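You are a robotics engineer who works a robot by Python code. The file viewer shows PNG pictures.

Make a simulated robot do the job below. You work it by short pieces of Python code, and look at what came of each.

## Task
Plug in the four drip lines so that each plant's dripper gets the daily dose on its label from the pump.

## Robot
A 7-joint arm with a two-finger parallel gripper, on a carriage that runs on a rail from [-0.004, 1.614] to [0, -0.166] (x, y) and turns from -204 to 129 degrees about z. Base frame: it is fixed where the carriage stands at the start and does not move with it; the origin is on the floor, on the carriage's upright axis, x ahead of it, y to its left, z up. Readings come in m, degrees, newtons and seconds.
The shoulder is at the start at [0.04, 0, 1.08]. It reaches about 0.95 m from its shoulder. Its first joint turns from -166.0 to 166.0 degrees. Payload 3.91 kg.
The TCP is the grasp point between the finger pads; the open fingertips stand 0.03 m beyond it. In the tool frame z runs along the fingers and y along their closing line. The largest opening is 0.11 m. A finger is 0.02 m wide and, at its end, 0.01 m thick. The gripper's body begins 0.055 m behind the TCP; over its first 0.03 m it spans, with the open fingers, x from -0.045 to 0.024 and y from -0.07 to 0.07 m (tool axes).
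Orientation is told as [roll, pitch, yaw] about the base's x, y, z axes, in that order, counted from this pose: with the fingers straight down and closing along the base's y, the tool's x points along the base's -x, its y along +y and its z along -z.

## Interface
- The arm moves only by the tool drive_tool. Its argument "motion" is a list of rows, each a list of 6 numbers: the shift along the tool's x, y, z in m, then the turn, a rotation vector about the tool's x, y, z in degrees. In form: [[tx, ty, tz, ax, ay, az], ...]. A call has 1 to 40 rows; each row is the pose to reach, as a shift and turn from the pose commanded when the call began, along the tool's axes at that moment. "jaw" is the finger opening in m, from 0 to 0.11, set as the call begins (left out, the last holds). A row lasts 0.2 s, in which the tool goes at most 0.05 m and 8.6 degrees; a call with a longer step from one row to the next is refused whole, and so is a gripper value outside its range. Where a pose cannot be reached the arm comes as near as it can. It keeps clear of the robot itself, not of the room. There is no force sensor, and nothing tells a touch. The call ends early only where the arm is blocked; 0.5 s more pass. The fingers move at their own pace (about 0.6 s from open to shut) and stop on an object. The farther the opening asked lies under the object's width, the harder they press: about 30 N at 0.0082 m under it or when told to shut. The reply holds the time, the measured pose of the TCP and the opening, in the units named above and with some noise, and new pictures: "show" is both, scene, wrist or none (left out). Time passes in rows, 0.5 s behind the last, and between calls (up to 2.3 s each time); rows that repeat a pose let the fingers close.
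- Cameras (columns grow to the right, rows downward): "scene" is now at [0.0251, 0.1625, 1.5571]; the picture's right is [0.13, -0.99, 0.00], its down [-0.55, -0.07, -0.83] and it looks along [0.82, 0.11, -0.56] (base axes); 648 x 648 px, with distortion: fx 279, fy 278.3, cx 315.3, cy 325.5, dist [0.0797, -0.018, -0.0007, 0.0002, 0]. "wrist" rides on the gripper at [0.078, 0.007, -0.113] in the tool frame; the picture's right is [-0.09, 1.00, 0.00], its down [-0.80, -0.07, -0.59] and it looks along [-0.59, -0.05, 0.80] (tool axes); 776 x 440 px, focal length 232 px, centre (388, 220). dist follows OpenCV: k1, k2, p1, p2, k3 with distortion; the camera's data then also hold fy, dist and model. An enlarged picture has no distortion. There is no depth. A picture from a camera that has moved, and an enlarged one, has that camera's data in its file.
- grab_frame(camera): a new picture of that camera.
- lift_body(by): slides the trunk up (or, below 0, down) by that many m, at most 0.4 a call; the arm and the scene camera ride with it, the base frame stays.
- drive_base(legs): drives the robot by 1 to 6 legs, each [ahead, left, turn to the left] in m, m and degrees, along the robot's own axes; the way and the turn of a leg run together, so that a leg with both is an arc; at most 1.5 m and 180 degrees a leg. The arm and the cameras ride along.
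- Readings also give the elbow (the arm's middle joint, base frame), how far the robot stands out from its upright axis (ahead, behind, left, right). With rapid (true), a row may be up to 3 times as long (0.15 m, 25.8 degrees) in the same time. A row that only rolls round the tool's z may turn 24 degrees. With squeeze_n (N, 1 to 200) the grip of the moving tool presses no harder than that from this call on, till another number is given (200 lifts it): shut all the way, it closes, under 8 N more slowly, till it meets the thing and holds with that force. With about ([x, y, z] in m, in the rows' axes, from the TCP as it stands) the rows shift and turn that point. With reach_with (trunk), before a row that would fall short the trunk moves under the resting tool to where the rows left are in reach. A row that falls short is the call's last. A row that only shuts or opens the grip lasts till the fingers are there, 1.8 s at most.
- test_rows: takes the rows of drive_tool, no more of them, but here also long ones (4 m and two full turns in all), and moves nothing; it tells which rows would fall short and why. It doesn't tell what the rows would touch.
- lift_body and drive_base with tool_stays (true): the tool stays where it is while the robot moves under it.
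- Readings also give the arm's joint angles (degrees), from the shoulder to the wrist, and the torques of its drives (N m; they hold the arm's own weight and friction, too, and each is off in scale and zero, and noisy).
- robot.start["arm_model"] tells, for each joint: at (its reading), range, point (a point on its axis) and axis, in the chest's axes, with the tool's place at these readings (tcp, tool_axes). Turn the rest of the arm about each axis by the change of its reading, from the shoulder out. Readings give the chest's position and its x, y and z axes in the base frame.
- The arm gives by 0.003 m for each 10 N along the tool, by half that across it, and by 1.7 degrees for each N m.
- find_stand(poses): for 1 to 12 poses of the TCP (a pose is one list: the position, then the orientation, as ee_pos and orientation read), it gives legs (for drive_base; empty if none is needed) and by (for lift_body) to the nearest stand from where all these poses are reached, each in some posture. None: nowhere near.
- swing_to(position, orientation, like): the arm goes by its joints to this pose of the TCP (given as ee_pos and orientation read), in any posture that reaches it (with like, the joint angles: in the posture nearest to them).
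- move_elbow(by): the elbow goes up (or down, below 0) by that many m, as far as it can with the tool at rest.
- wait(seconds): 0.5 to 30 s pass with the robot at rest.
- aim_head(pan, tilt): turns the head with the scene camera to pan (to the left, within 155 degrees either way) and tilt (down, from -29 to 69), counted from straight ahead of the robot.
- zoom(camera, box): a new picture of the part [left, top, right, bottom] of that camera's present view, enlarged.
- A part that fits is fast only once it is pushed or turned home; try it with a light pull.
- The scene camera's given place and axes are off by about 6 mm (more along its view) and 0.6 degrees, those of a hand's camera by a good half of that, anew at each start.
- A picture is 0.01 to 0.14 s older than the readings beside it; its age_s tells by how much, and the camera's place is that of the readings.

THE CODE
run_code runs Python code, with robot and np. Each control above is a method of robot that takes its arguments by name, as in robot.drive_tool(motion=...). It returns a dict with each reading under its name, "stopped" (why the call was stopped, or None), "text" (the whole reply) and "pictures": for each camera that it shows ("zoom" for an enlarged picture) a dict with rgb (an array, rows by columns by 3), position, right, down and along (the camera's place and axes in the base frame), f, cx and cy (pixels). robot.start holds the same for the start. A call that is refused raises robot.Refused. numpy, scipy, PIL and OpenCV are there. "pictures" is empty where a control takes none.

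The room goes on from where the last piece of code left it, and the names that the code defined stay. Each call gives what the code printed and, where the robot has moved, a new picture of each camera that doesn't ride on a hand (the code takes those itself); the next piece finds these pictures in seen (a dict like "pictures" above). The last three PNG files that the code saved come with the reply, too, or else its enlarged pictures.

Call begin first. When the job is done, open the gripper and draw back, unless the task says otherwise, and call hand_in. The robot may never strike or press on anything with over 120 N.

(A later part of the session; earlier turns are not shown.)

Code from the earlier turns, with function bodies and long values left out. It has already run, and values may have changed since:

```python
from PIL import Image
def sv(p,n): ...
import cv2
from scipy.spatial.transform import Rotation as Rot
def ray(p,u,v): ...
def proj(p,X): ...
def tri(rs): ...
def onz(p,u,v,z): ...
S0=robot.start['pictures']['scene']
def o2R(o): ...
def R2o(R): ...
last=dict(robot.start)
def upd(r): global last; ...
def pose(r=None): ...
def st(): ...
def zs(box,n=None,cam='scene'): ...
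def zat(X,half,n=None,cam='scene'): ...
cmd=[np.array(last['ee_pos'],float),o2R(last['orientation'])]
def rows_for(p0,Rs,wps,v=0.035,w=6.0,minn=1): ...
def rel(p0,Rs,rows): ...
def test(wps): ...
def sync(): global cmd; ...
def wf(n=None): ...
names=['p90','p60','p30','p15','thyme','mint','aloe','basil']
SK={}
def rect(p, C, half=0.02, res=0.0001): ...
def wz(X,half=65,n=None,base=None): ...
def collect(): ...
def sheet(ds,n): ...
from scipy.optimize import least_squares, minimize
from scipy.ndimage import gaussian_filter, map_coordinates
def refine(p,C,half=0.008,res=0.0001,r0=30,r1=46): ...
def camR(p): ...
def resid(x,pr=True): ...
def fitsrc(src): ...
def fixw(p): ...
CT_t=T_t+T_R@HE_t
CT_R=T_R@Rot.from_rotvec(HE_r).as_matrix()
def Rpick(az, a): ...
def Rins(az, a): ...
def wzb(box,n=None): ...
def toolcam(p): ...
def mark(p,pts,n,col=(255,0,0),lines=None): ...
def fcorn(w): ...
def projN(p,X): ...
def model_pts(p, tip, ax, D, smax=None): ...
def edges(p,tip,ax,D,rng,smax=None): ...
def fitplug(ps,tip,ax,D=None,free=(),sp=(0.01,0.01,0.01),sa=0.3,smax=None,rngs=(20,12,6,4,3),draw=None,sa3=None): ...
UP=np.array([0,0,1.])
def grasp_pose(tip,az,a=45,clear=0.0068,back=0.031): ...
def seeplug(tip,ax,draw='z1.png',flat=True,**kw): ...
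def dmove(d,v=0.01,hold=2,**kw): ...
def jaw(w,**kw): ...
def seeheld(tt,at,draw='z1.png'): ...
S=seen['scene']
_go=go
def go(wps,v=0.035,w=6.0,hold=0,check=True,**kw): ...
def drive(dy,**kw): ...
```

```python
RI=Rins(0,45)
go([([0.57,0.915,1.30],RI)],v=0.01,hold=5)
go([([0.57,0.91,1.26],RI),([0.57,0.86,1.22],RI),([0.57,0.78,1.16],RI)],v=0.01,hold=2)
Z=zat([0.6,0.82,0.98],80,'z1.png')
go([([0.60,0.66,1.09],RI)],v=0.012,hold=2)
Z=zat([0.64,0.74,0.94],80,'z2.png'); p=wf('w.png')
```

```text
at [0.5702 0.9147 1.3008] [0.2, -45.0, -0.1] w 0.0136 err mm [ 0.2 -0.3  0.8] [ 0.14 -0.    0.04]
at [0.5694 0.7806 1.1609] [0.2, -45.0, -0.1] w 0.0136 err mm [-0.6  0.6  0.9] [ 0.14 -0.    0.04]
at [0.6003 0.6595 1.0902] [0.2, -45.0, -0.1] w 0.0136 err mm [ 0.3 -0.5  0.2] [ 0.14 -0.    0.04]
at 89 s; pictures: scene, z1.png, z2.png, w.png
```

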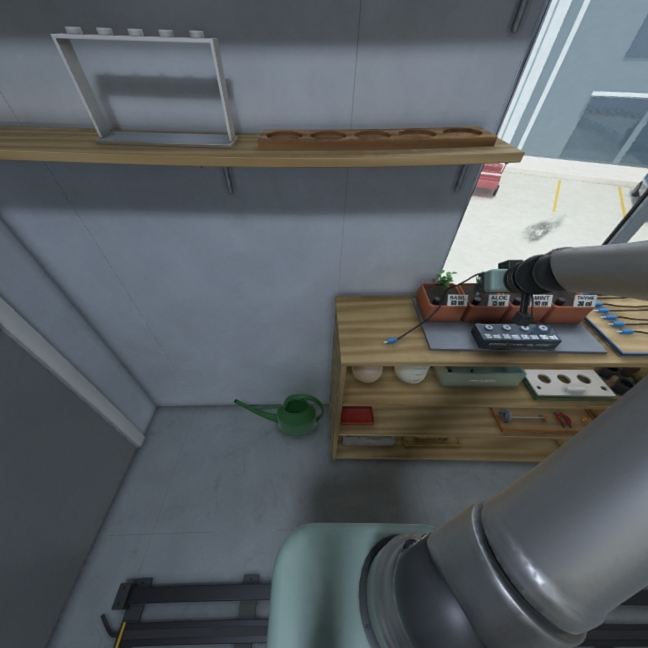

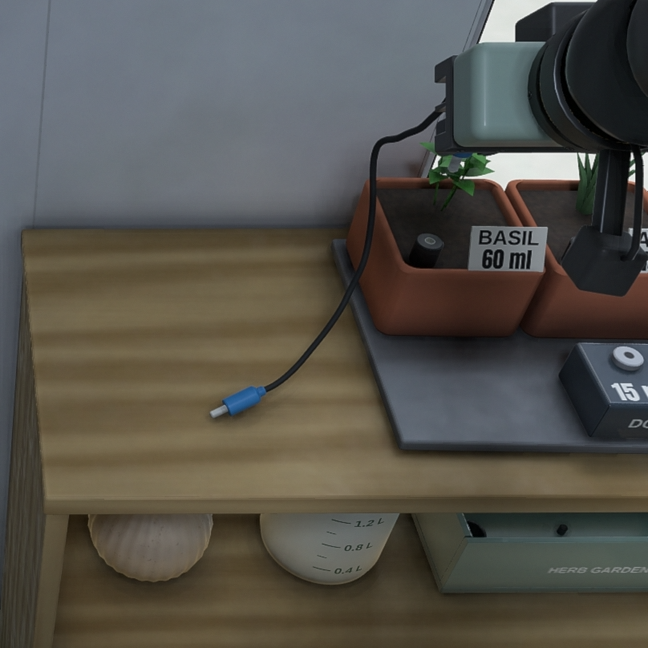

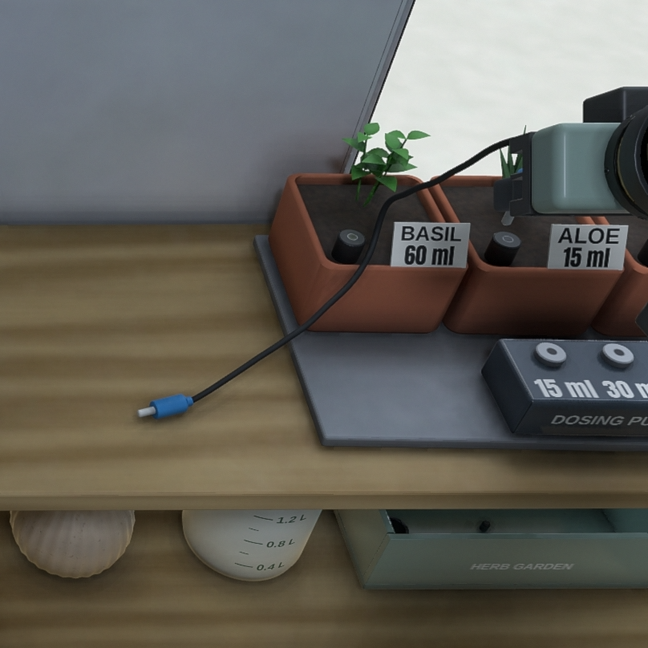

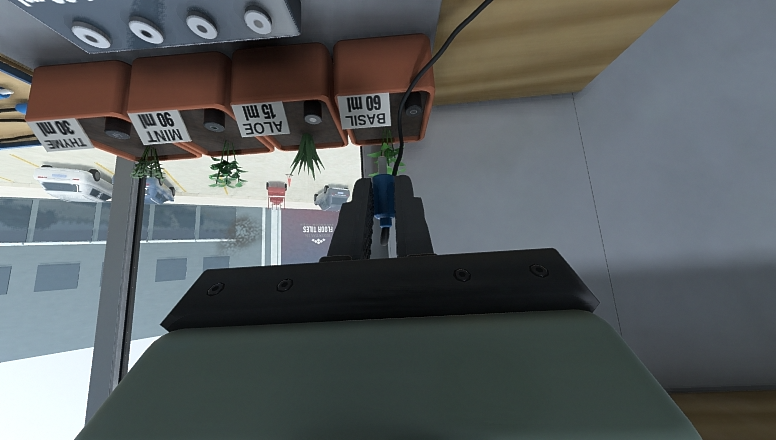

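```python
def ringk(r,res,wd=1.2):
    n=int(r/res+5); g=np.arange(-n,n+1.); X,Y=np.meshgrid(g,g); d=np.hypot(X,Y)+1e-9
    w=np.exp(-0.5*((d-r/res)/wd)**2); w/=w.sum(); return (w*X/d).astype('f4'),(w*Y/d).astype('f4')
def findsock(p,C,lim=0.008):
    res=0.0001; im=gaussian_filter(rect(p,C,0.016,res).astype('f4').mean(2),1.0); gy,gx=np.gradient(im); sc=0
    for r_ in (0.0034,0.0036,0.0041,0.0043):
        kx,ky=ringk(r_,res); sc=sc+(cv2.filter2D(gx,-1,kx)+cv2.filter2D(gy,-1,ky))**2
    n=im.shape[0]; c=(n-1)/2; g=(np.arange(n)-c)*res; Y,X=np.meshgrid(-g,-g)
    h=np.array(C)[:2]-p['position'][:2]; h/=np.linalg.norm(h)
    sc=sc*((np.abs(X*h[0]+Y*h[1])<lim)&(np.abs(X*h[1]-Y*h[0])<0.004))
    i,j=np.unravel_index(np.argmax(sc),sc.shape)
    return refine(p,np.array(C)+[X[i,j],Y[i,j],0]),float(sc[i,j])
def locate(keys,draw='s.png'):
    b=fixw(wf()); ob=[]; tiles=[]
    for k in keys:
        u,v=proj(b,SK[k])
        if not(15<u<761 and 8<v<260): continue
        uu=np.clip(u,65,711); vv=np.clip(v,37,403)
        q=wzb([uu-65,vv-37,uu+65,vv+37]); C,s=findsock(q,SK[k])
        d=C-q['position']; c=np.array([d@q['right'],d@q['down'],d@q['along']]); ob.append((k,c/np.linalg.norm(c),s))
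        t=rect(q,C,0.014,0.00014).copy(); cv2.circle(t,(1592,1592),int(16*0.0048/0.00014),(255,0,0),1,cv2.LINE_AA,4); cv2.putText(t,k,(2,14),0,0.5,(255,255,0)); tiles.append(t)
    o0=b['position']; Rc0=np.c_[b['right'],b['down'],b['along']]
    def rs(x):
        o=o0+x[:3]; Rc=Rot.from_rotvec(x[3:]).as_matrix()@Rc0; out=[]
        for k,c,s in ob:
            q=Rc.T@(SK[k]-o); out+=list((q/np.linalg.norm(q)-c)/0.0003)
        return np.r_[out,x[:3]/0.0015,x[3:]/0.004]
    s=least_squares(rs,np.zeros(6),x_scale=1e-3,loss='soft_l1'); s=least_squares(rs,s.x,x_scale=1e-3,loss='cauchy'); x=s.x
    o=o0+x[:3]; Rc=Rot.from_rotvec(x[3:]).as_matrix()@Rc0
    Rt=Rc@CT_R.T; Pt=o-Rt@CT_t
    print('locate: res',{k:round(float(np.linalg.norm(s.fun[3*i:3*i+3])),1) for i,(k,c,_) in enumerate(ob)},'TCP',Pt,'vs read mm',np.round((Pt-pose()[0])*1000,1),'rot',np.round(np.degrees(x[3:]),2))
    if draw: Image.fromarray(np.hstack(tiles)).save(draw)
    return Pt,Rt
def over(k,h,R,tt): return SK[k]+UP*h-R@tt
ht=np.array([0.0161,0.0004,0.0478]); ha=np.array([0.712,0.006,0.702])
go([(over('aloe',0.06,RI,ht),RI),(over('aloe',0.025,RI,ht),RI)],v=0.012,hold=3)
Pt,Rt=locate(names); t2,a2=seeheld(ht,ha,'z1.png')
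print('tip-socket mm',(Pt+Rt@ht-SK['aloe'])*1000,(Pt+Rt@t2-SK['aloe'])*1000,Rt@ha)
Z=zat(SK['aloe'],54,'z2.png')
```

```text
at [0.7076 0.5716 1.0107] [0.2, -45.0, -0.1] w 0.0136 err mm [-1.3  0.5  1.2] [ 0.14 -0.    0.04]
locate: res {'thyme': 0.7, 'mint': 0.6, 'aloe': 0.1, 'basil': 0.3} TCP [0.7081 0.5711 1.0088] vs read mm [ 0.5 -0.5 -1.9] rot [-0.04  0.    0.05]
tip [0.0162 0.0004 0.0482] ax [0.7261 0.007  0.6876] med px 0.09 {}
  lean 43.44 side 0.4
tip-socket mm [-0.7449  0.0996 24.319 ] [-0.5373  0.1362 23.9841] [-0.0055  0.0076 -0.9998]
at 95 s; pictures: scene, s.png, z1.png, z2.png
```

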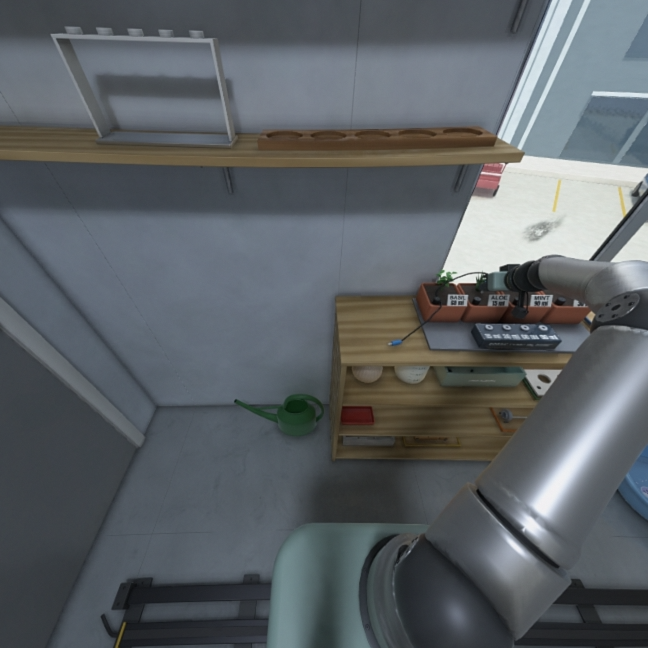

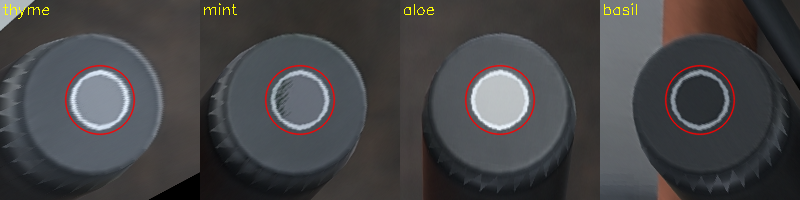

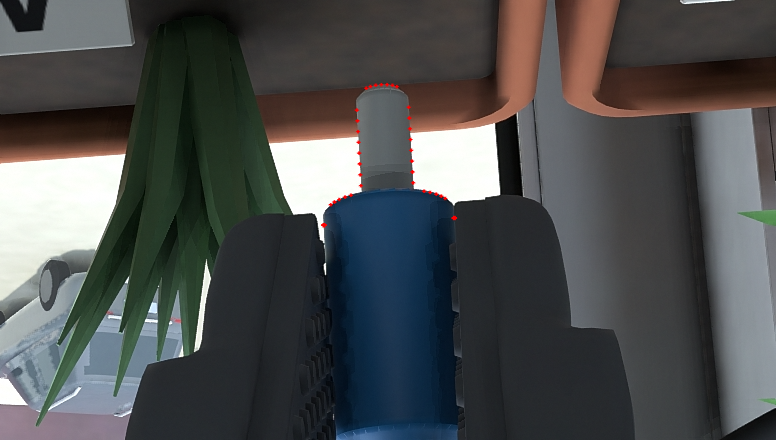

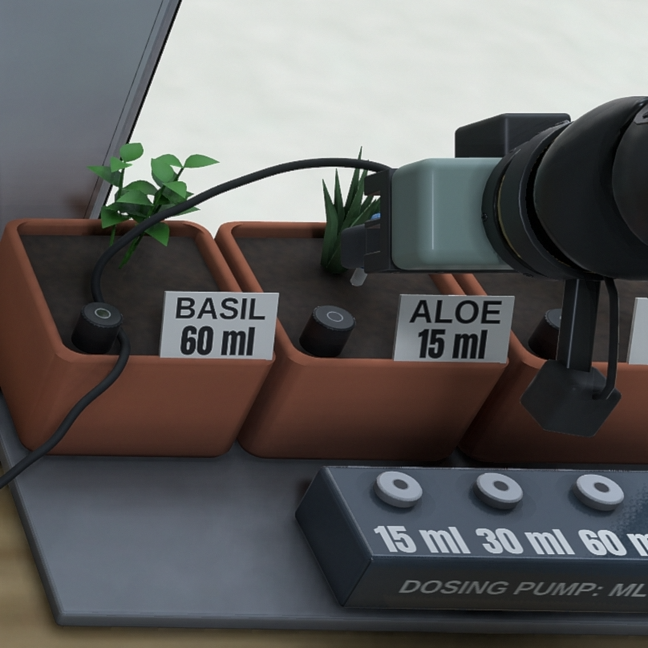

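```python
dmove([0.0007,0,-0.021],v=0.007,hold=3)
Pt,Rt=locate(names)
print('tip-socket mm',(Pt+Rt@ht-SK['aloe'])*1000,Rt@ha)
def closeup(n='z1.png'):
    u,v=projN(toolcam(wf()),ht); return wzb([u-65,v-30,u+65,v+44],n)
def sceneup(X,n='z2.png',half=90):
    Z=zat(X,54); u,v=projN(Z,X); u=int(np.clip(u,half,648-half)); v=int(np.clip(v,half,648-half))
    Image.fromarray(Z['rgb'][v-half:v+half,u-half:u+half]).resize((720,720),Image.BICUBIC).save(n); return Z
closeup(); Z=sceneup(SK['aloe']); print(last['joint torques'])
```

```text
at [0.7085 0.5718 0.9875] [0.2, -45.0, -0.1] w 0.0136 err mm [-1.1  0.7 -1. ] [ 0.14 -0.    0.04]
locate: res {'thyme': 0.1, 'mint': 0.1, 'aloe': 0.0, 'basil': 0.0} TCP [0.7093 0.571  0.9883] vs read mm [ 0.8 -0.8  0.8] rot [-0.05 -0.01  0.01]
tip-socket mm [0.4089 0.0555 3.8235] [-0.0054  0.0075 -0.9998]
[1.1, -24.1, 3.22, -7.81, 0.31, -0.62, 0.0]
at 97 s; pictures: scene, s.png, z1.png, z2.png
```

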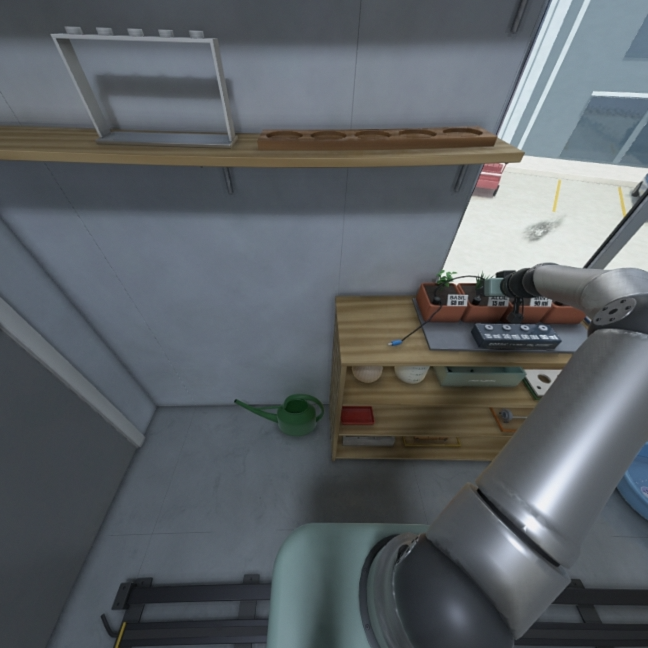

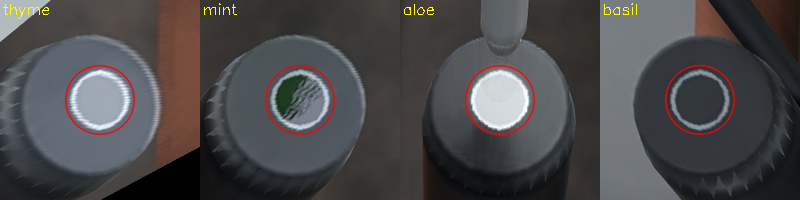

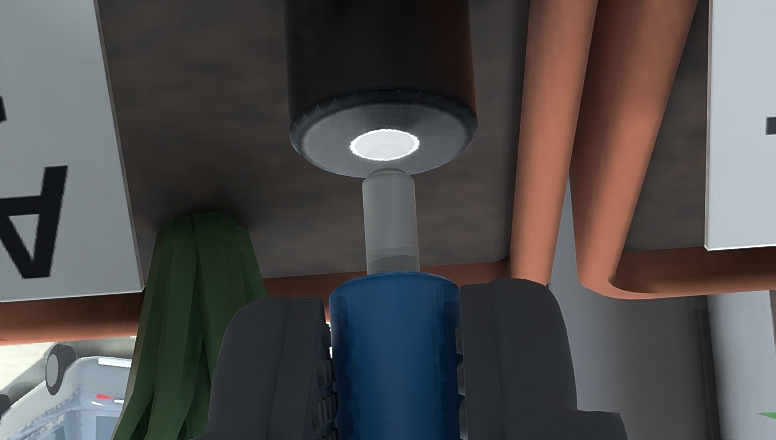

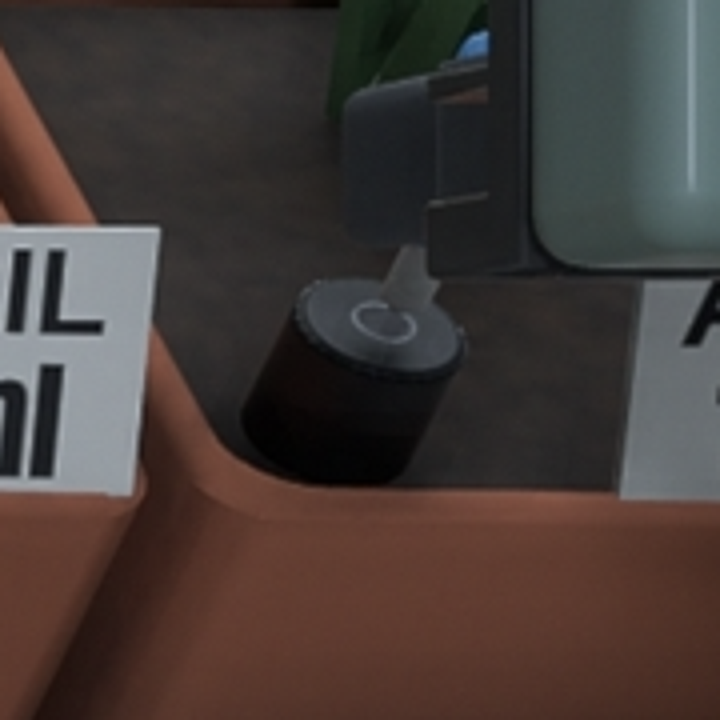

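```python
def step(k,d,keys=None,n='z1.png'):
    dmove(d,v=0.002,hold=2,check=False)
    Pt,Rt=locate(keys or [q for q in names if q!=k])
    print('tip-socket mm',np.round((Pt+Rt@ht-SK[k])*1000,1),'tq',last['joint torques'])
    closeup(n); return Pt,Rt
step('aloe',[-0.0002,0,-0.0065],n='z1.png');
step('aloe',[0,0,-0.003],n='z2.png');
```

```text
at [0.7101 0.5722 0.9838] [0.2, -45.4, 0.1] w 0.0136 err mm [0.7 1.1 1.8] [ 0.14 -0.4   0.24]
locate: res {'thyme': 0.0, 'mint': 0.0, 'basil': 0.0} TCP [0.7085 0.5712 0.9833] vs read mm [-1.6 -1.  -0.5] rot [-0.05  0.04 -0.07]
tip-socket mm [-0.2  0.2 -1.1] tq [1.29, -21.5, 2.76, -6.09, 0.15, -0.34, -0.02]
at [0.71   0.5722 0.9837] [-0.1, -45.5, 0.0] w 0.0136 err mm [0.6 1.1 4.7] [-0.07 -0.5  -0.07]
locate: res {'thyme': 0.1, 'mint': 0.1, 'basil': 0.0} TCP [0.7085 0.5712 0.9831] vs read mm [-1.5 -1.  -0.6] rot [0.01 0.04 0.11]
tip-socket mm [-0.1  0.2 -1.2] tq [1.18, -19.1, 1.78, -5.01, -0.03, 0.03, 0.0]
at 99 s; pictures: scene, z1.png, s.png, z2.png
```

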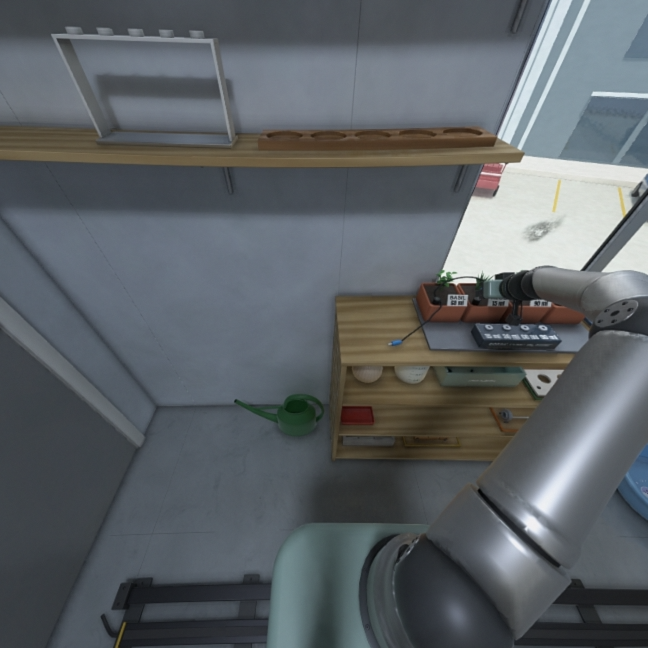

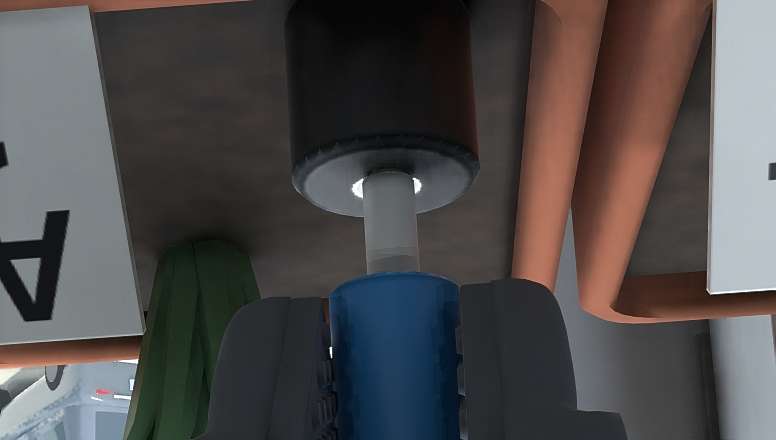

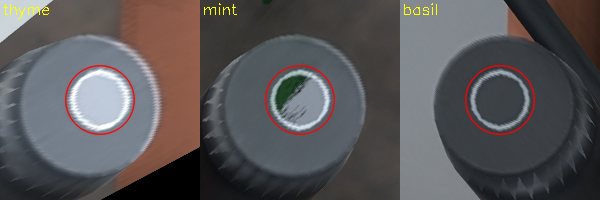

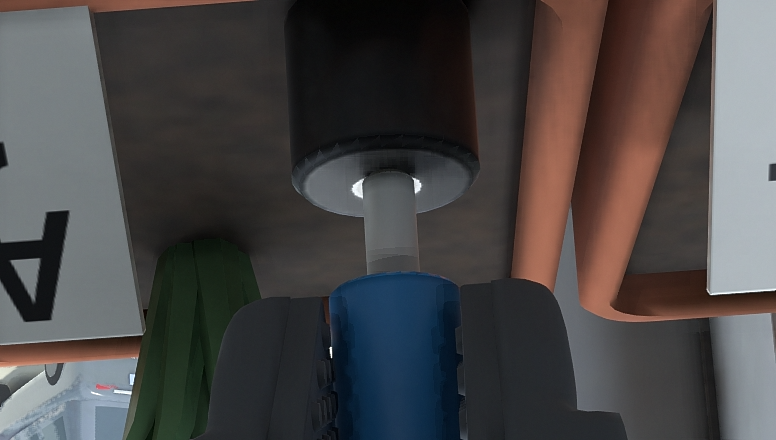

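```python
q=closeup('z1.png')
im=q['rgb'][125:245,290:490].astype(float); im=(255*(im/255)**0.6).astype('u1')
Image.fromarray(im).resize((1200,720),Image.BICUBIC).save('z1.png')
Z=sceneup(SK['aloe'],half=45)
```

```text
at 99 s; pictures: z1.png, z2.png
```

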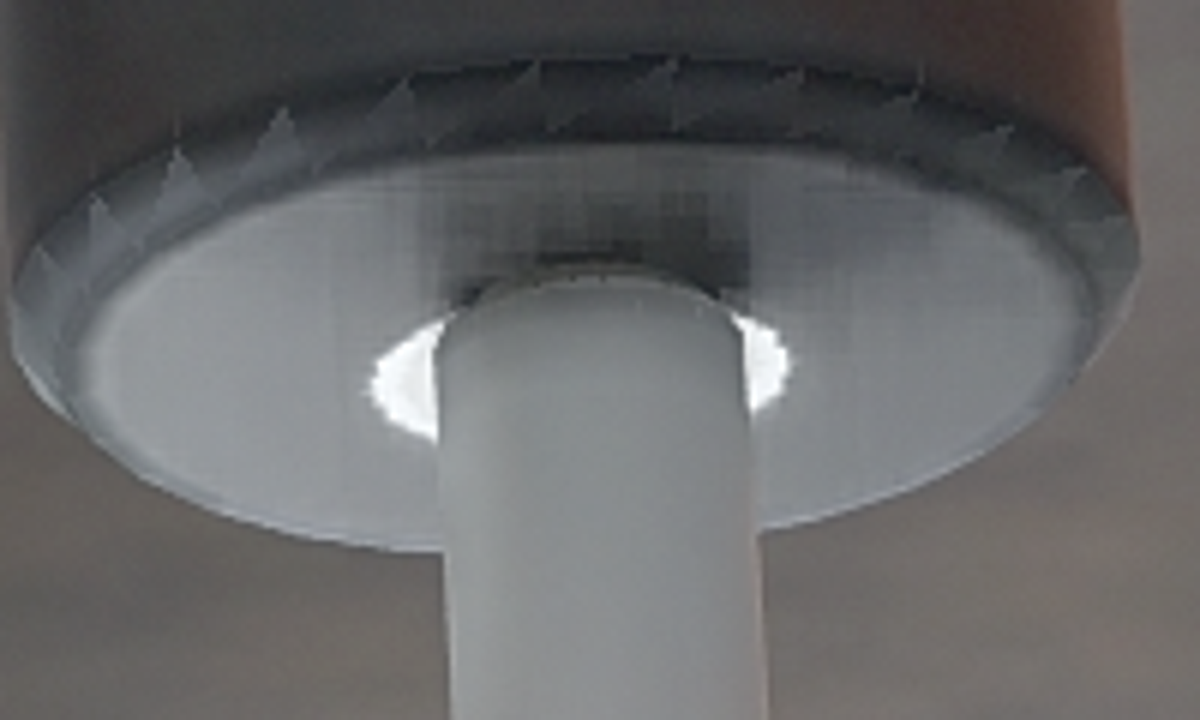

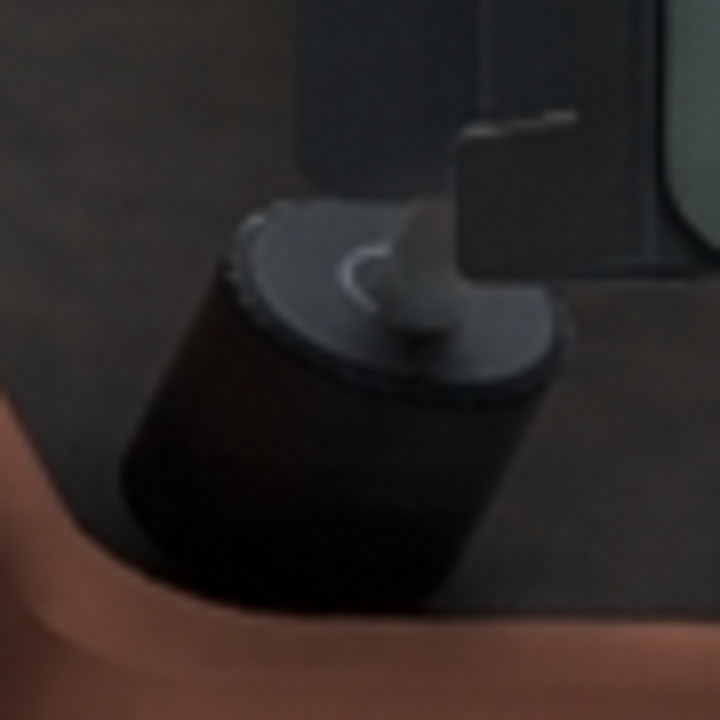

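```python
KD=0.9855
def corr(t): return CT_t+(t-CT_t)*KD
ht_raw=ht.copy(); ht=corr(ht_raw); print(ht)
dmove([0,0,0.008],v=0.004,check=False)
def align(k,h,tol=0.0004,it=3,keys=None):
    for i in range(it):
        Pt,Rt=locate(keys or [q for q in names if q!=k or h>0.003])
        e=Pt+Rt@ht-SK[k]-UP*h; print('   e mm',np.round(e*1000,2),'pin',Rt@ha)
        if np.hypot(*e[:2])<tol: break
        dmove(-e,v=0.005,hold=2,check=False)
    return e
e=align('aloe',0.002); closeup();
```

```text
[0.017  0.0005 0.0456]
at [0.7084 0.5718 0.987 ] [0.2, -45.0, 0.0] w 0.0136 err mm [-1.   0.7  0. ] [0.14 0.   0.14]
locate: res {'thyme': 0.1, 'mint': 0.1, 'basil': 0.0} TCP [0.7086 0.5711 0.9862] vs read mm [ 0.2 -0.7 -0.8] rot [-0.02  0.03 -0.04]
   e mm [-2.46  0.25  0.74] pin [-0.0061  0.0078 -0.9998]
at [0.7118 0.571  0.9864] [0.2, -45.0, 0.0] w 0.0136 err mm [-0.1  0.2  0.1] [0.14 0.   0.14]
locate: res {'thyme': 0.1, 'mint': 0.1, 'basil': 0.0} TCP [0.7112 0.571  0.9857] vs read mm [-0.6 -0.  -0.7] rot [-0.01  0.01 -0.05]
   e mm [0.1  0.16 0.2 ] pin [-0.006   0.0077 -0.9998]
at 101 s; pictures: scene, s.png, z1.png
```

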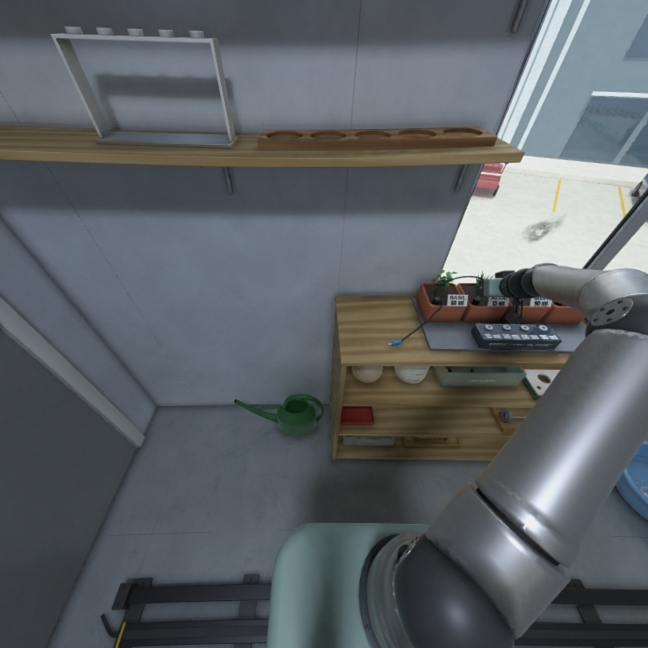

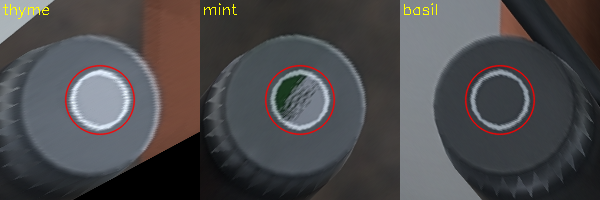

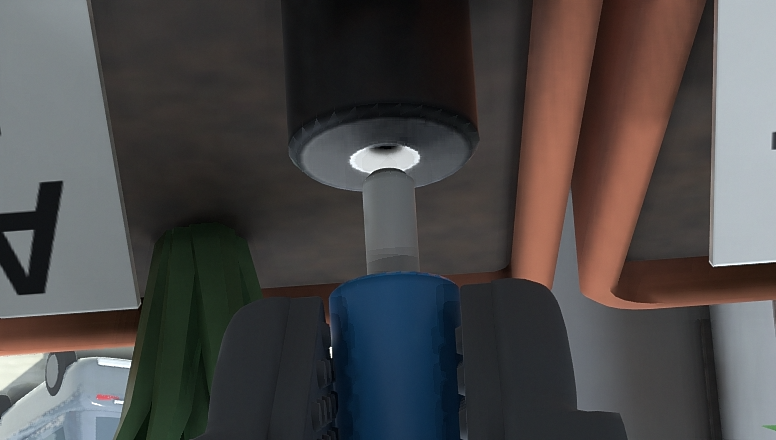

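```python
step('aloe',[0,-0.0001,-0.005],n='z1.png');
step('aloe',[0,0,-0.003],n='z2.png');
```

```text
at [0.7104 0.5709 0.9818] [0.2, -45.0, 0.0] w 0.0136 err mm [-1.5  0.2  0.5] [0.14 0.   0.14]
locate: res {'thyme': 0.1, 'mint': 0.1, 'basil': 0.0} TCP [0.711  0.5708 0.9811] vs read mm [ 0.6 -0.1 -0.7] rot [-0.05  0.02 -0.01]
tip-socket mm [-0.1 -0.  -2.4] tq [0.43, -23.11, 2.95, -7.87, 0.28, -0.67, 0.05]
at [0.7105 0.5695 0.9815] [0.1, -45.3, 0.0] w 0.0136 err mm [-1.4 -1.2  3.2] [ 0.07 -0.3   0.07]
locate: res {'thyme': 0.1, 'mint': 0.1, 'basil': 0.0} TCP [0.7108 0.5708 0.9795] vs read mm [ 0.3  1.3 -2. ] rot [-0.01  0.04  0.01]
tip-socket mm [-0.1 -0.  -4. ] tq [0.94, -21.8, 2.8, -6.51, 0.18, -0.34, 0.01]
at 103 s; pictures: scene, z1.png, s.png, z2.png
```

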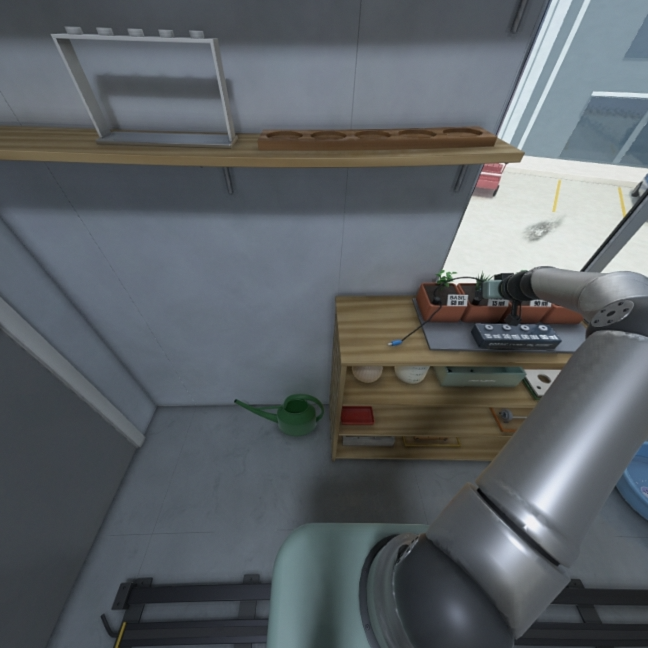

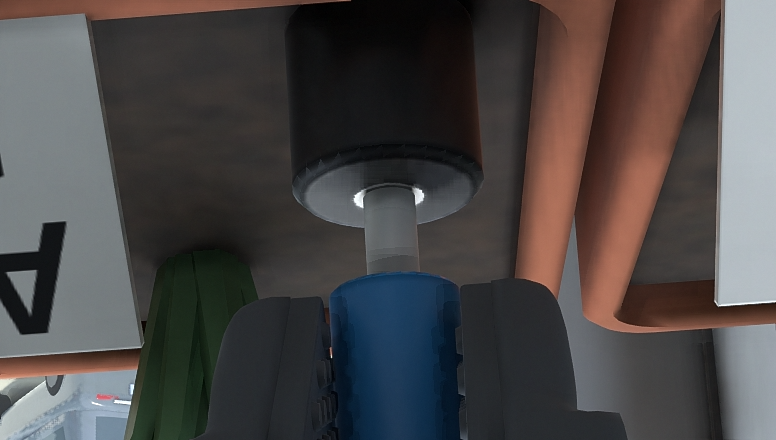

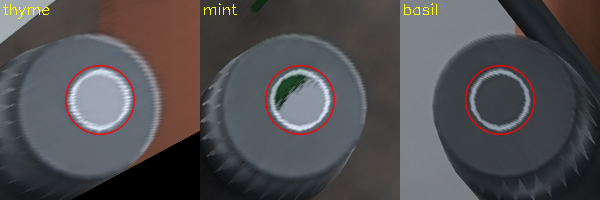

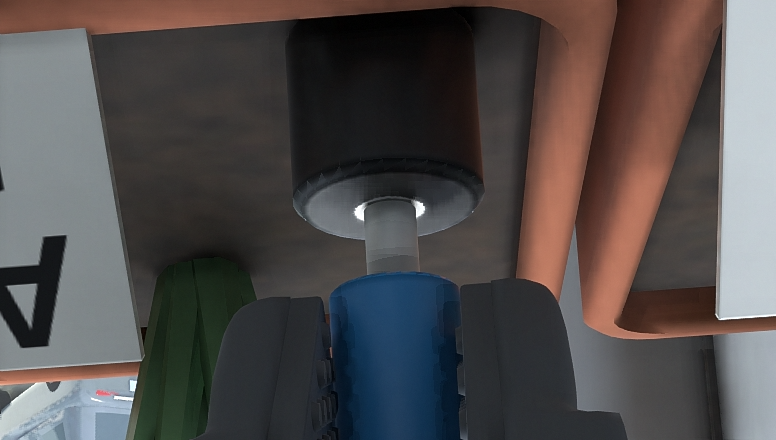

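```python
step('aloe',[0,0,-0.005],n='z1.png');
step('aloe',[0,0,-0.005],n='z2.png');
step('aloe',[0,0,-0.004],n='z3.png');
```

```text
at [0.7108 0.5713 0.9754] [0.1, -45.4, 0.1] w 0.0136 err mm [-1.1  0.6  2.1] [ 0.07 -0.4   0.17]
locate: res {'thyme': 0.1, 'mint': 0.1, 'basil': 0.0} TCP [0.7107 0.5709 0.9754] vs read mm [-0.1 -0.4  0. ] rot [-0.05 -0.    0.  ]
tip-socket mm [-0.1 -0.  -8. ] tq [0.78, -20.33, 2.42, -5.44, 0.07, -0.11, 0.0]
OFF [-0.001  -0.0006  0.0065] [ 0.0709 -0.5999  0.1711] time_s: 104.7
ee_pos: [0.7109, 0.5701, 0.9748]
orientation: [0.1, -45.6, 0.1]
width: 0.0136
joint angles: [51.2, 55.8, 28.7, 70.2, 13.9, 21.7, -53.2]
joint torques: [0.32, -17.31, 1.35, -3.89, -0.1, -0.09, -0.02]
elbow: [0.2622, 0.6984, 1.2646]
joints allow a turn about the tool's z of: [260.0, -170.0]
trunk travel left (down, up): [-0.524, 0.066]
robot x, y, heading: [-0.0019, 0.9452, 0.2]
stands out: [0.741, 0.209, 0.878, 1.322]
chest position: [-0.0037, 0.946, 1.0786]
chest axes: [[1.0, 0.001, 0.0008], [-0.001, 1.0, -0.0003], [-0.0008, 0.0003, 1.0]]
head pan, tilt: [0.0, 45.0]
locate: res {'thyme': 0.1, 'mint': 0.1, 'basil': 0.0} TCP [0.7106 0.5709 0.9734] vs read mm [-0.3  0.8 -1.4] rot [-0.03  0.04 -0.04]
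tip-socket mm [-0.1 -0.  -9.9] tq [0.32, -17.31, 1.35, -3.89, -0.1, -0.09, -0.02]
OFF [-0.0015  0.0013  0.0057] [ 0.07   -0.5001 -0.029 ] time_s: 105.8
ee_pos: [0.7104, 0.572, 0.97]
orientation: [0.1, -45.5, -0.1]
width: 0.0136
joint angles: [51.2, 56.2, 28.8, 70.3, 13.9, 21.4, -53.4]
joint torques: [0.3, -18.06, 1.73, -4.73, -0.01, -0.18, 0.02]
elbow: [0.2602, 0.6966, 1.2633]
joints allow a turn about the tool's z of: [260.0, -170.0]
trunk travel left (down, up): [-0.524, 0.066]
robot x, y, heading: [-0.0019, 0.9451, 0.2]
stands out: [0.741, 0.209, 0.878, 1.322]
chest position: [-0.0036, 0.9459, 1.0786]
chest axes: [[1.0, 0.0011, 0.0008], [-0.0011, 1.0, -0.0003], [-0.0008, 0.0003, 1.0]]
head pan, tilt: [0.0, 45.0]
locate: res {'thyme': 0.1, 'mint': 0.1, 'basil': 0.0} TCP [0.7106 0.5709 0.9693] vs read mm [ 0.2 -1.1 -0.7] rot [-0.03  0.02  0.01]
tip-socket mm [ -0.1  -0.  -14. ] tq [0.3, -18.06, 1.73, -4.73, -0.01, -0.18, 0.02]
at 106 s; pictures: scene, z2.png, s.png, z3.png
```

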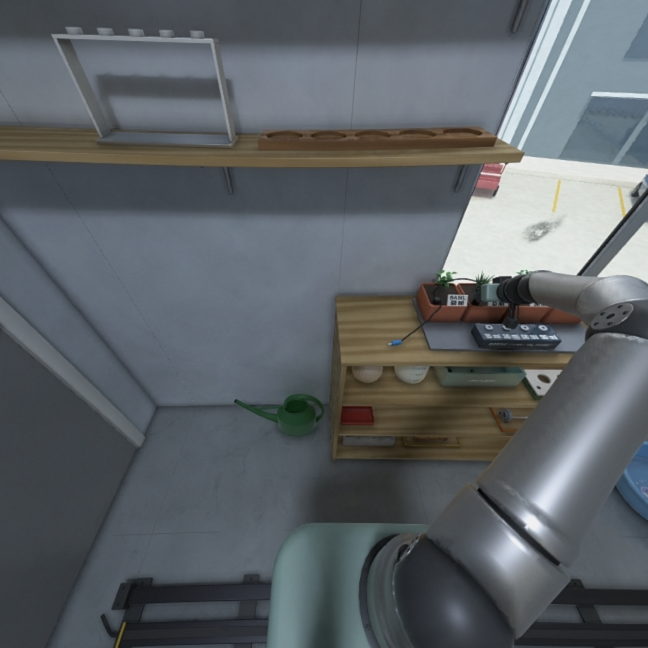

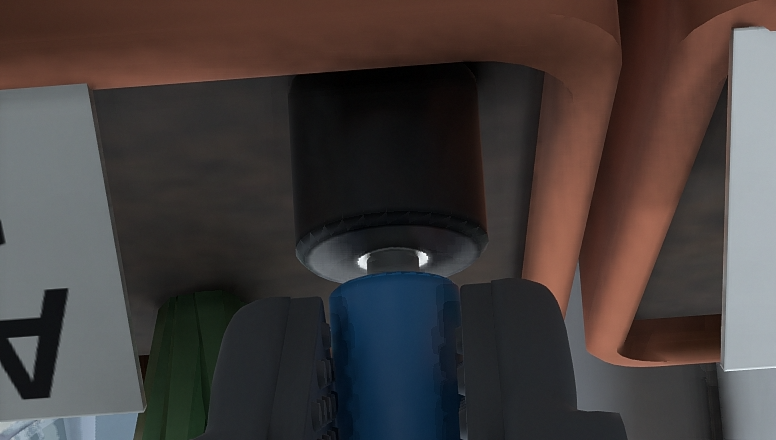

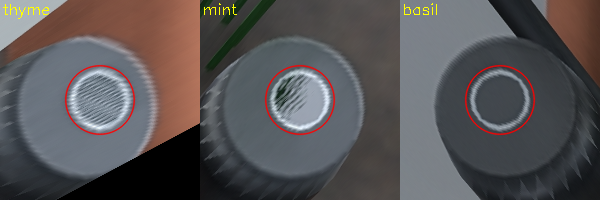

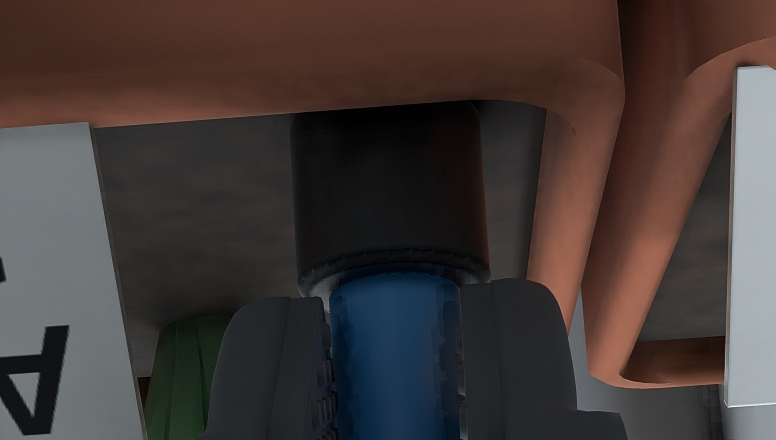

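```python
def _go(wps,v=0.035,w=6.0,hold=0,**kw):
    global cmd
    rows=rows_for(cmd[0],cmd[1],wps,v,w); rows+= [rows[-1]]*hold
    while rows:
        ch,rows=rows[:40],rows[40:]
        r=upd(robot.drive_tool(motion=rel(cmd[0],cmd[1],ch),**kw))
        cmd=[ch[-1][0].copy(),ch[-1][1].copy()]
        p,R=pose(); e=p-cmd[0]; ea=Rot.from_matrix(R@cmd[1].T).as_rotvec(degrees=True)
        if r.get('stopped') or 'out of reach' in r['text'] or np.linalg.norm(e)>0.014 or np.linalg.norm(ea)>3:
            print('OFF',e,ea,r['text']); return r
    print('at',np.array(r['ee_pos']),r['orientation'],'w',r['width'],'err mm',np.round(e*1000,1))
    return r
step('aloe',[0,0,-0.002]);
step('aloe',[0,0,0.010],n='z2.png');
```

```text
at [0.7102 0.572  0.9699] [0.0, -45.8, 0.1] w 0.0136 err mm [-1.7  1.3  7.6]
locate: res {'thyme': 0.1, 'mint': 0.1, 'basil': 0.1} TCP [0.7105 0.5709 0.9692] vs read mm [ 0.3 -1.1 -0.7] rot [-0.06  0.04 -0.01]
tip-socket mm [ -0.1  -0.  -14. ] tq [1.16, -15.63, 0.63, -3.0, -0.3, 0.25, 0.0]
at [0.7114 0.5715 0.9699] [0.3, -44.5, -0.3] w 0.0136 err mm [-0.5  0.8 -2.4]
locate: res {'thyme': 0.1, 'mint': 0.1, 'basil': 0.0} TCP [0.7112 0.5708 0.9698] vs read mm [-0.2 -0.7 -0.1] rot [-0.04  0.01  0.07]
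tip-socket mm [ -0.2   0.  -13.9] tq [-0.29, -28.34, 5.15, -11.05, 0.72, -1.51, 0.06]
at 108 s; pictures: scene, z1.png, s.png, z2.png
```

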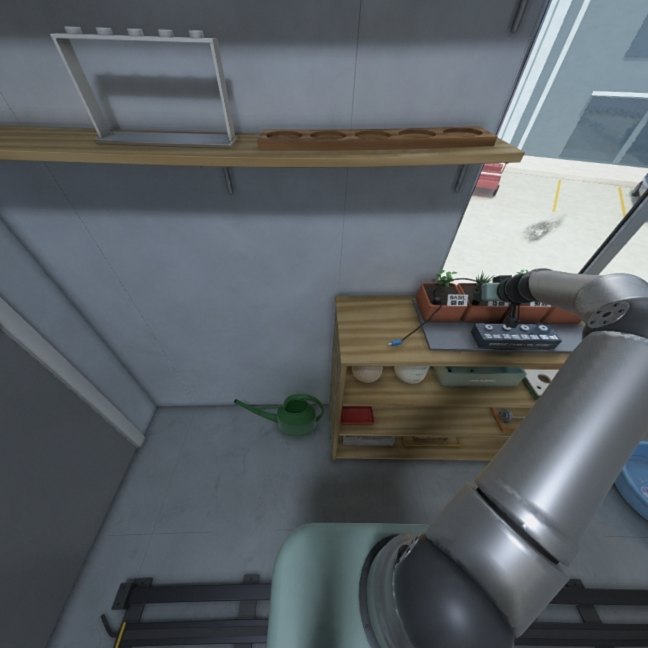

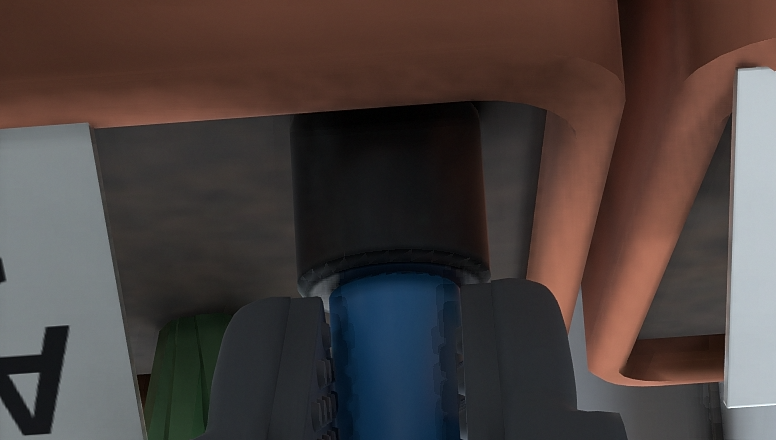

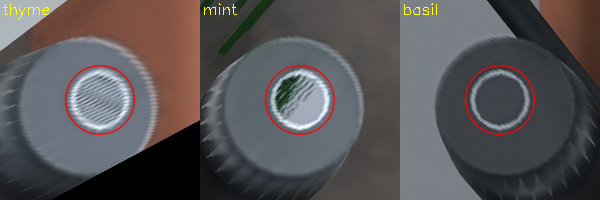

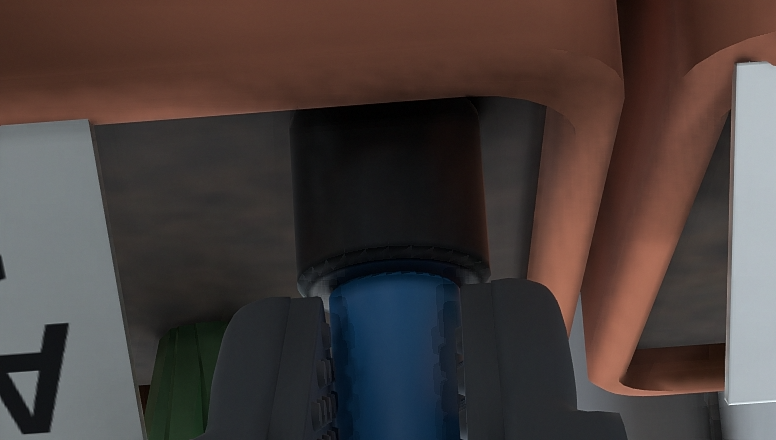

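```python
dmove([0,0,-0.004],v=0.002,check=False)
jaw(0.022)
go([(cmd[0]-cmd[1][:,2]*0.03,cmd[1]),(cmd[0]-cmd[1][:,2]*0.06+[-0.05,0,0.01],cmd[1])],v=0.008,hold=2)
p=wf('w.png'); Z=zat([0.68,0.72,0.92],70,'z1.png')
```

```text
at [0.7109 0.5716 0.9696] [0.1, -45.3, 0.0] w 0.0136 err mm [-1.   0.9  1.3]
width 0.0225 [0.7118, 0.572, 0.9695]
at [0.6191 0.5705 1.0212] [0.1, -44.8, 0.1] w 0.0225 err mm [-0.4 -0.2  0.5]
at 115 s; pictures: scene, w.png, z1.png
```

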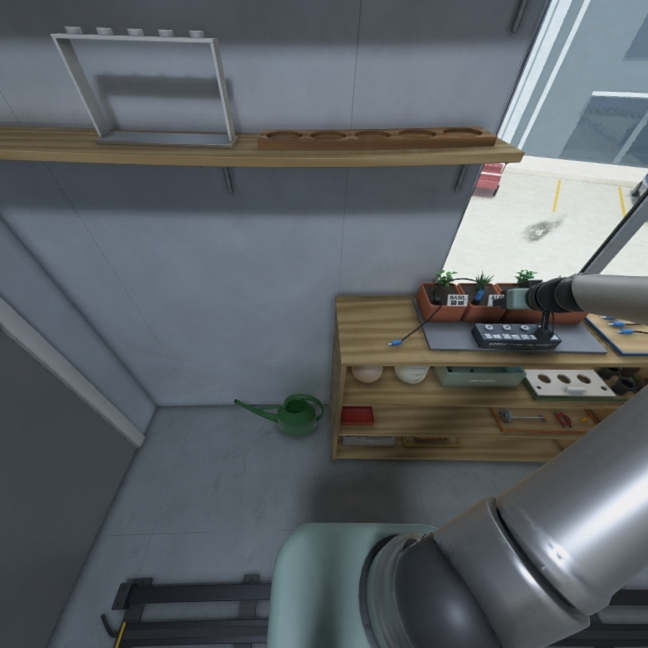

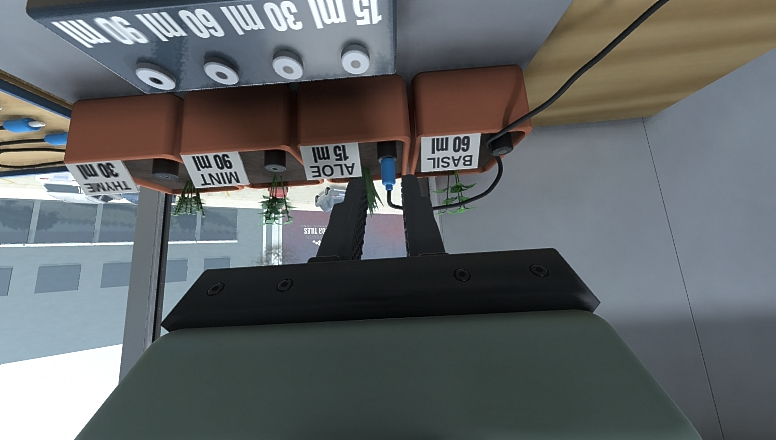

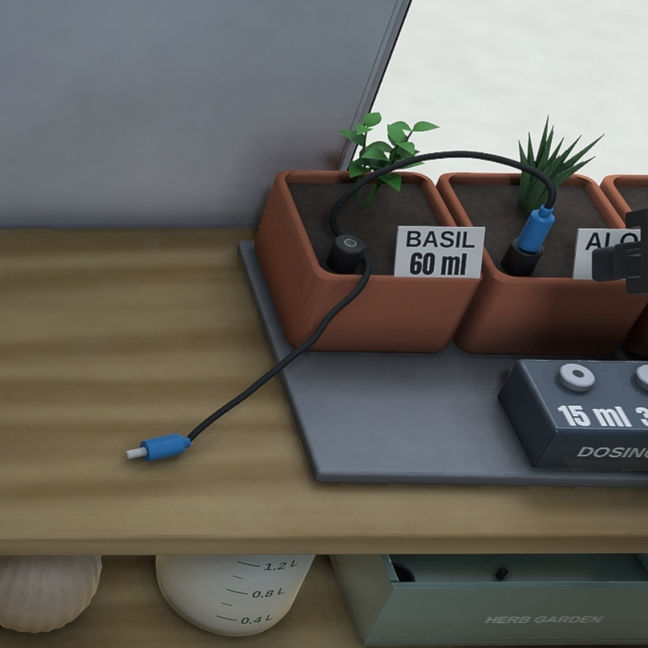

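```python
tp=onz(Z,127,455,0.85); bk=onz(Z,190,441,0.85); ax=(tp-bk)/np.linalg.norm(tp-bk); az=np.degrees(np.arctan2(ax[1],ax[0])); print(tp,bk,az,np.linalg.norm(tp-bk))
P,R=grasp_pose(tp,az)
go([([0.58,0.68,1.10],Rins(20,45)),([0.60,0.80,1.08],Rpick(70,10)),(P+[0,0,0.10],R)],v=0.03,w=6,hold=2,jaw=0.028); st()
b=fixw(wf('w.png')); print(proj(b,tp),proj(b,bk))
```

```text
[0.6176 0.8601 0.85  ] [0.6308 0.813  0.85  ] 105.68846926401969 0.04897670584169256
at [0.63   0.8162 0.9709] [-0.2, 44.9, -74.6] w 0.0285 err mm [ 0.2 -0.5 -0.6]
{'time_s': 123.0, 'ee_pos': [0.63, 0.8162, 0.9709], 'orientation': [-0.2, 44.9, -74.6], 'width': 0.0285, 'joint angles': [29.2, 59.8, 13.3, 57.1, 23.8, 92.0, 49.8], 'joint torques': [1.14, -25.1, 1.22, -7.22, 0.71, 0.43, 0.07], 'elbow': [0.3453, 0.7834, 1.2385], 'robot x, y, heading': [-0.0019, 0.9451, 0.2], 'chest position': [-0.0033, 0.9455, 1.0786]}
[389.7782 194.5006] [392.8163 238.6753]
at 123 s; pictures: scene, w.png
```

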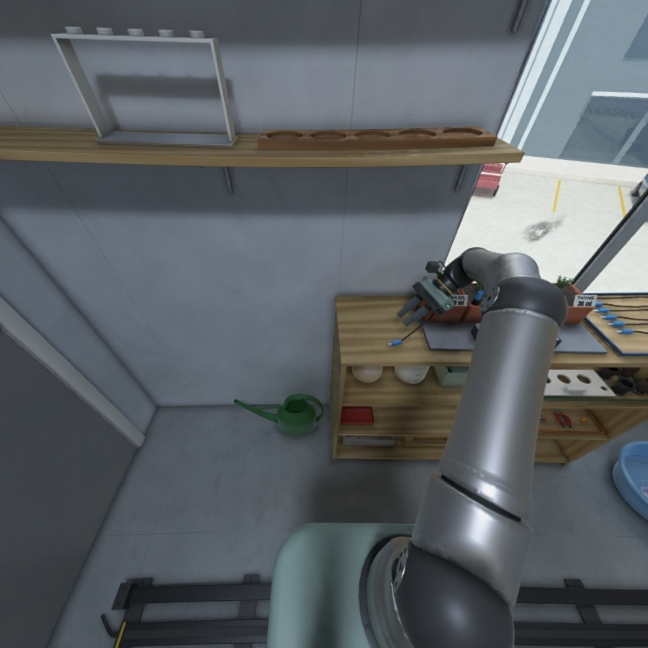

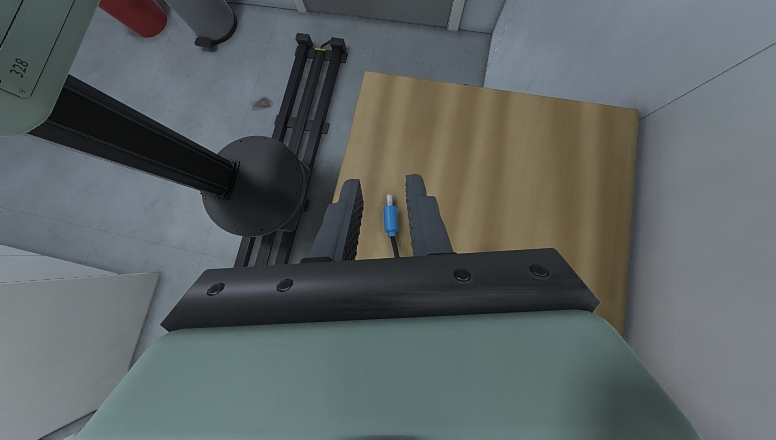

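```python
t,a,tt,at=seeplug(tp,ax)
ctr=t-a*0.029; h=np.array([np.cos(np.radians(85)),np.sin(np.radians(85)),0])
P,R=grasp_pose(ctr+h*0.029,85,clear=0.0055); print(P)
go([(P+[0,0,0.07],R),(P+[0,0,0.025],R)],v=0.012,w=4,hold=2,jaw=0.032)
t,a,tt,at=seeplug(t,a,'z2.png'); Z=zat([0.68,0.76,0.92],60,'z1.png'); st()
```

```text
tip [0.6165 0.861  0.8444] ax [-0.2641  0.9645 -0.0005] med px 0.08 {}
  tool frame [-0.0562 -0.0003  0.1217] [0.7087 0.0039 0.7055]
[0.6227 0.8169 0.8671]
at [0.6229 0.8178 0.8922] [0.3, 45.0, -94.6] w 0.0324 err mm [0.2 0.9 0.1]
tip [0.6163 0.8614 0.8456] ax [-0.265   0.9643 -0.0018] med px 0.11 {}
  tool frame [-0.0024 -0.0093  0.0635] [ 0.6634 -0.3446  0.6642]
{'time_s': 125.5, 'ee_pos': [0.6229, 0.8178, 0.8922], 'orientation': [0.3, 45.0, -94.6], 'width': 0.0324, 'joint angles': [33.8, 58.4, 14.0, 74.4, 32.4, 68.7, 52.5], 'joint torques': [1.28, -23.73, 1.64, -6.23, 0.67, 0.3, 0.0], 'elbow': [0.3296, 0.7651, 1.2445], 'robot x, y, heading': [-0.0019, 0.9451, 0.2], 'chest position': [-0.0031, 0.9451, 1.079]}
at 126 s; pictures: scene, z2.png, z1.png
```

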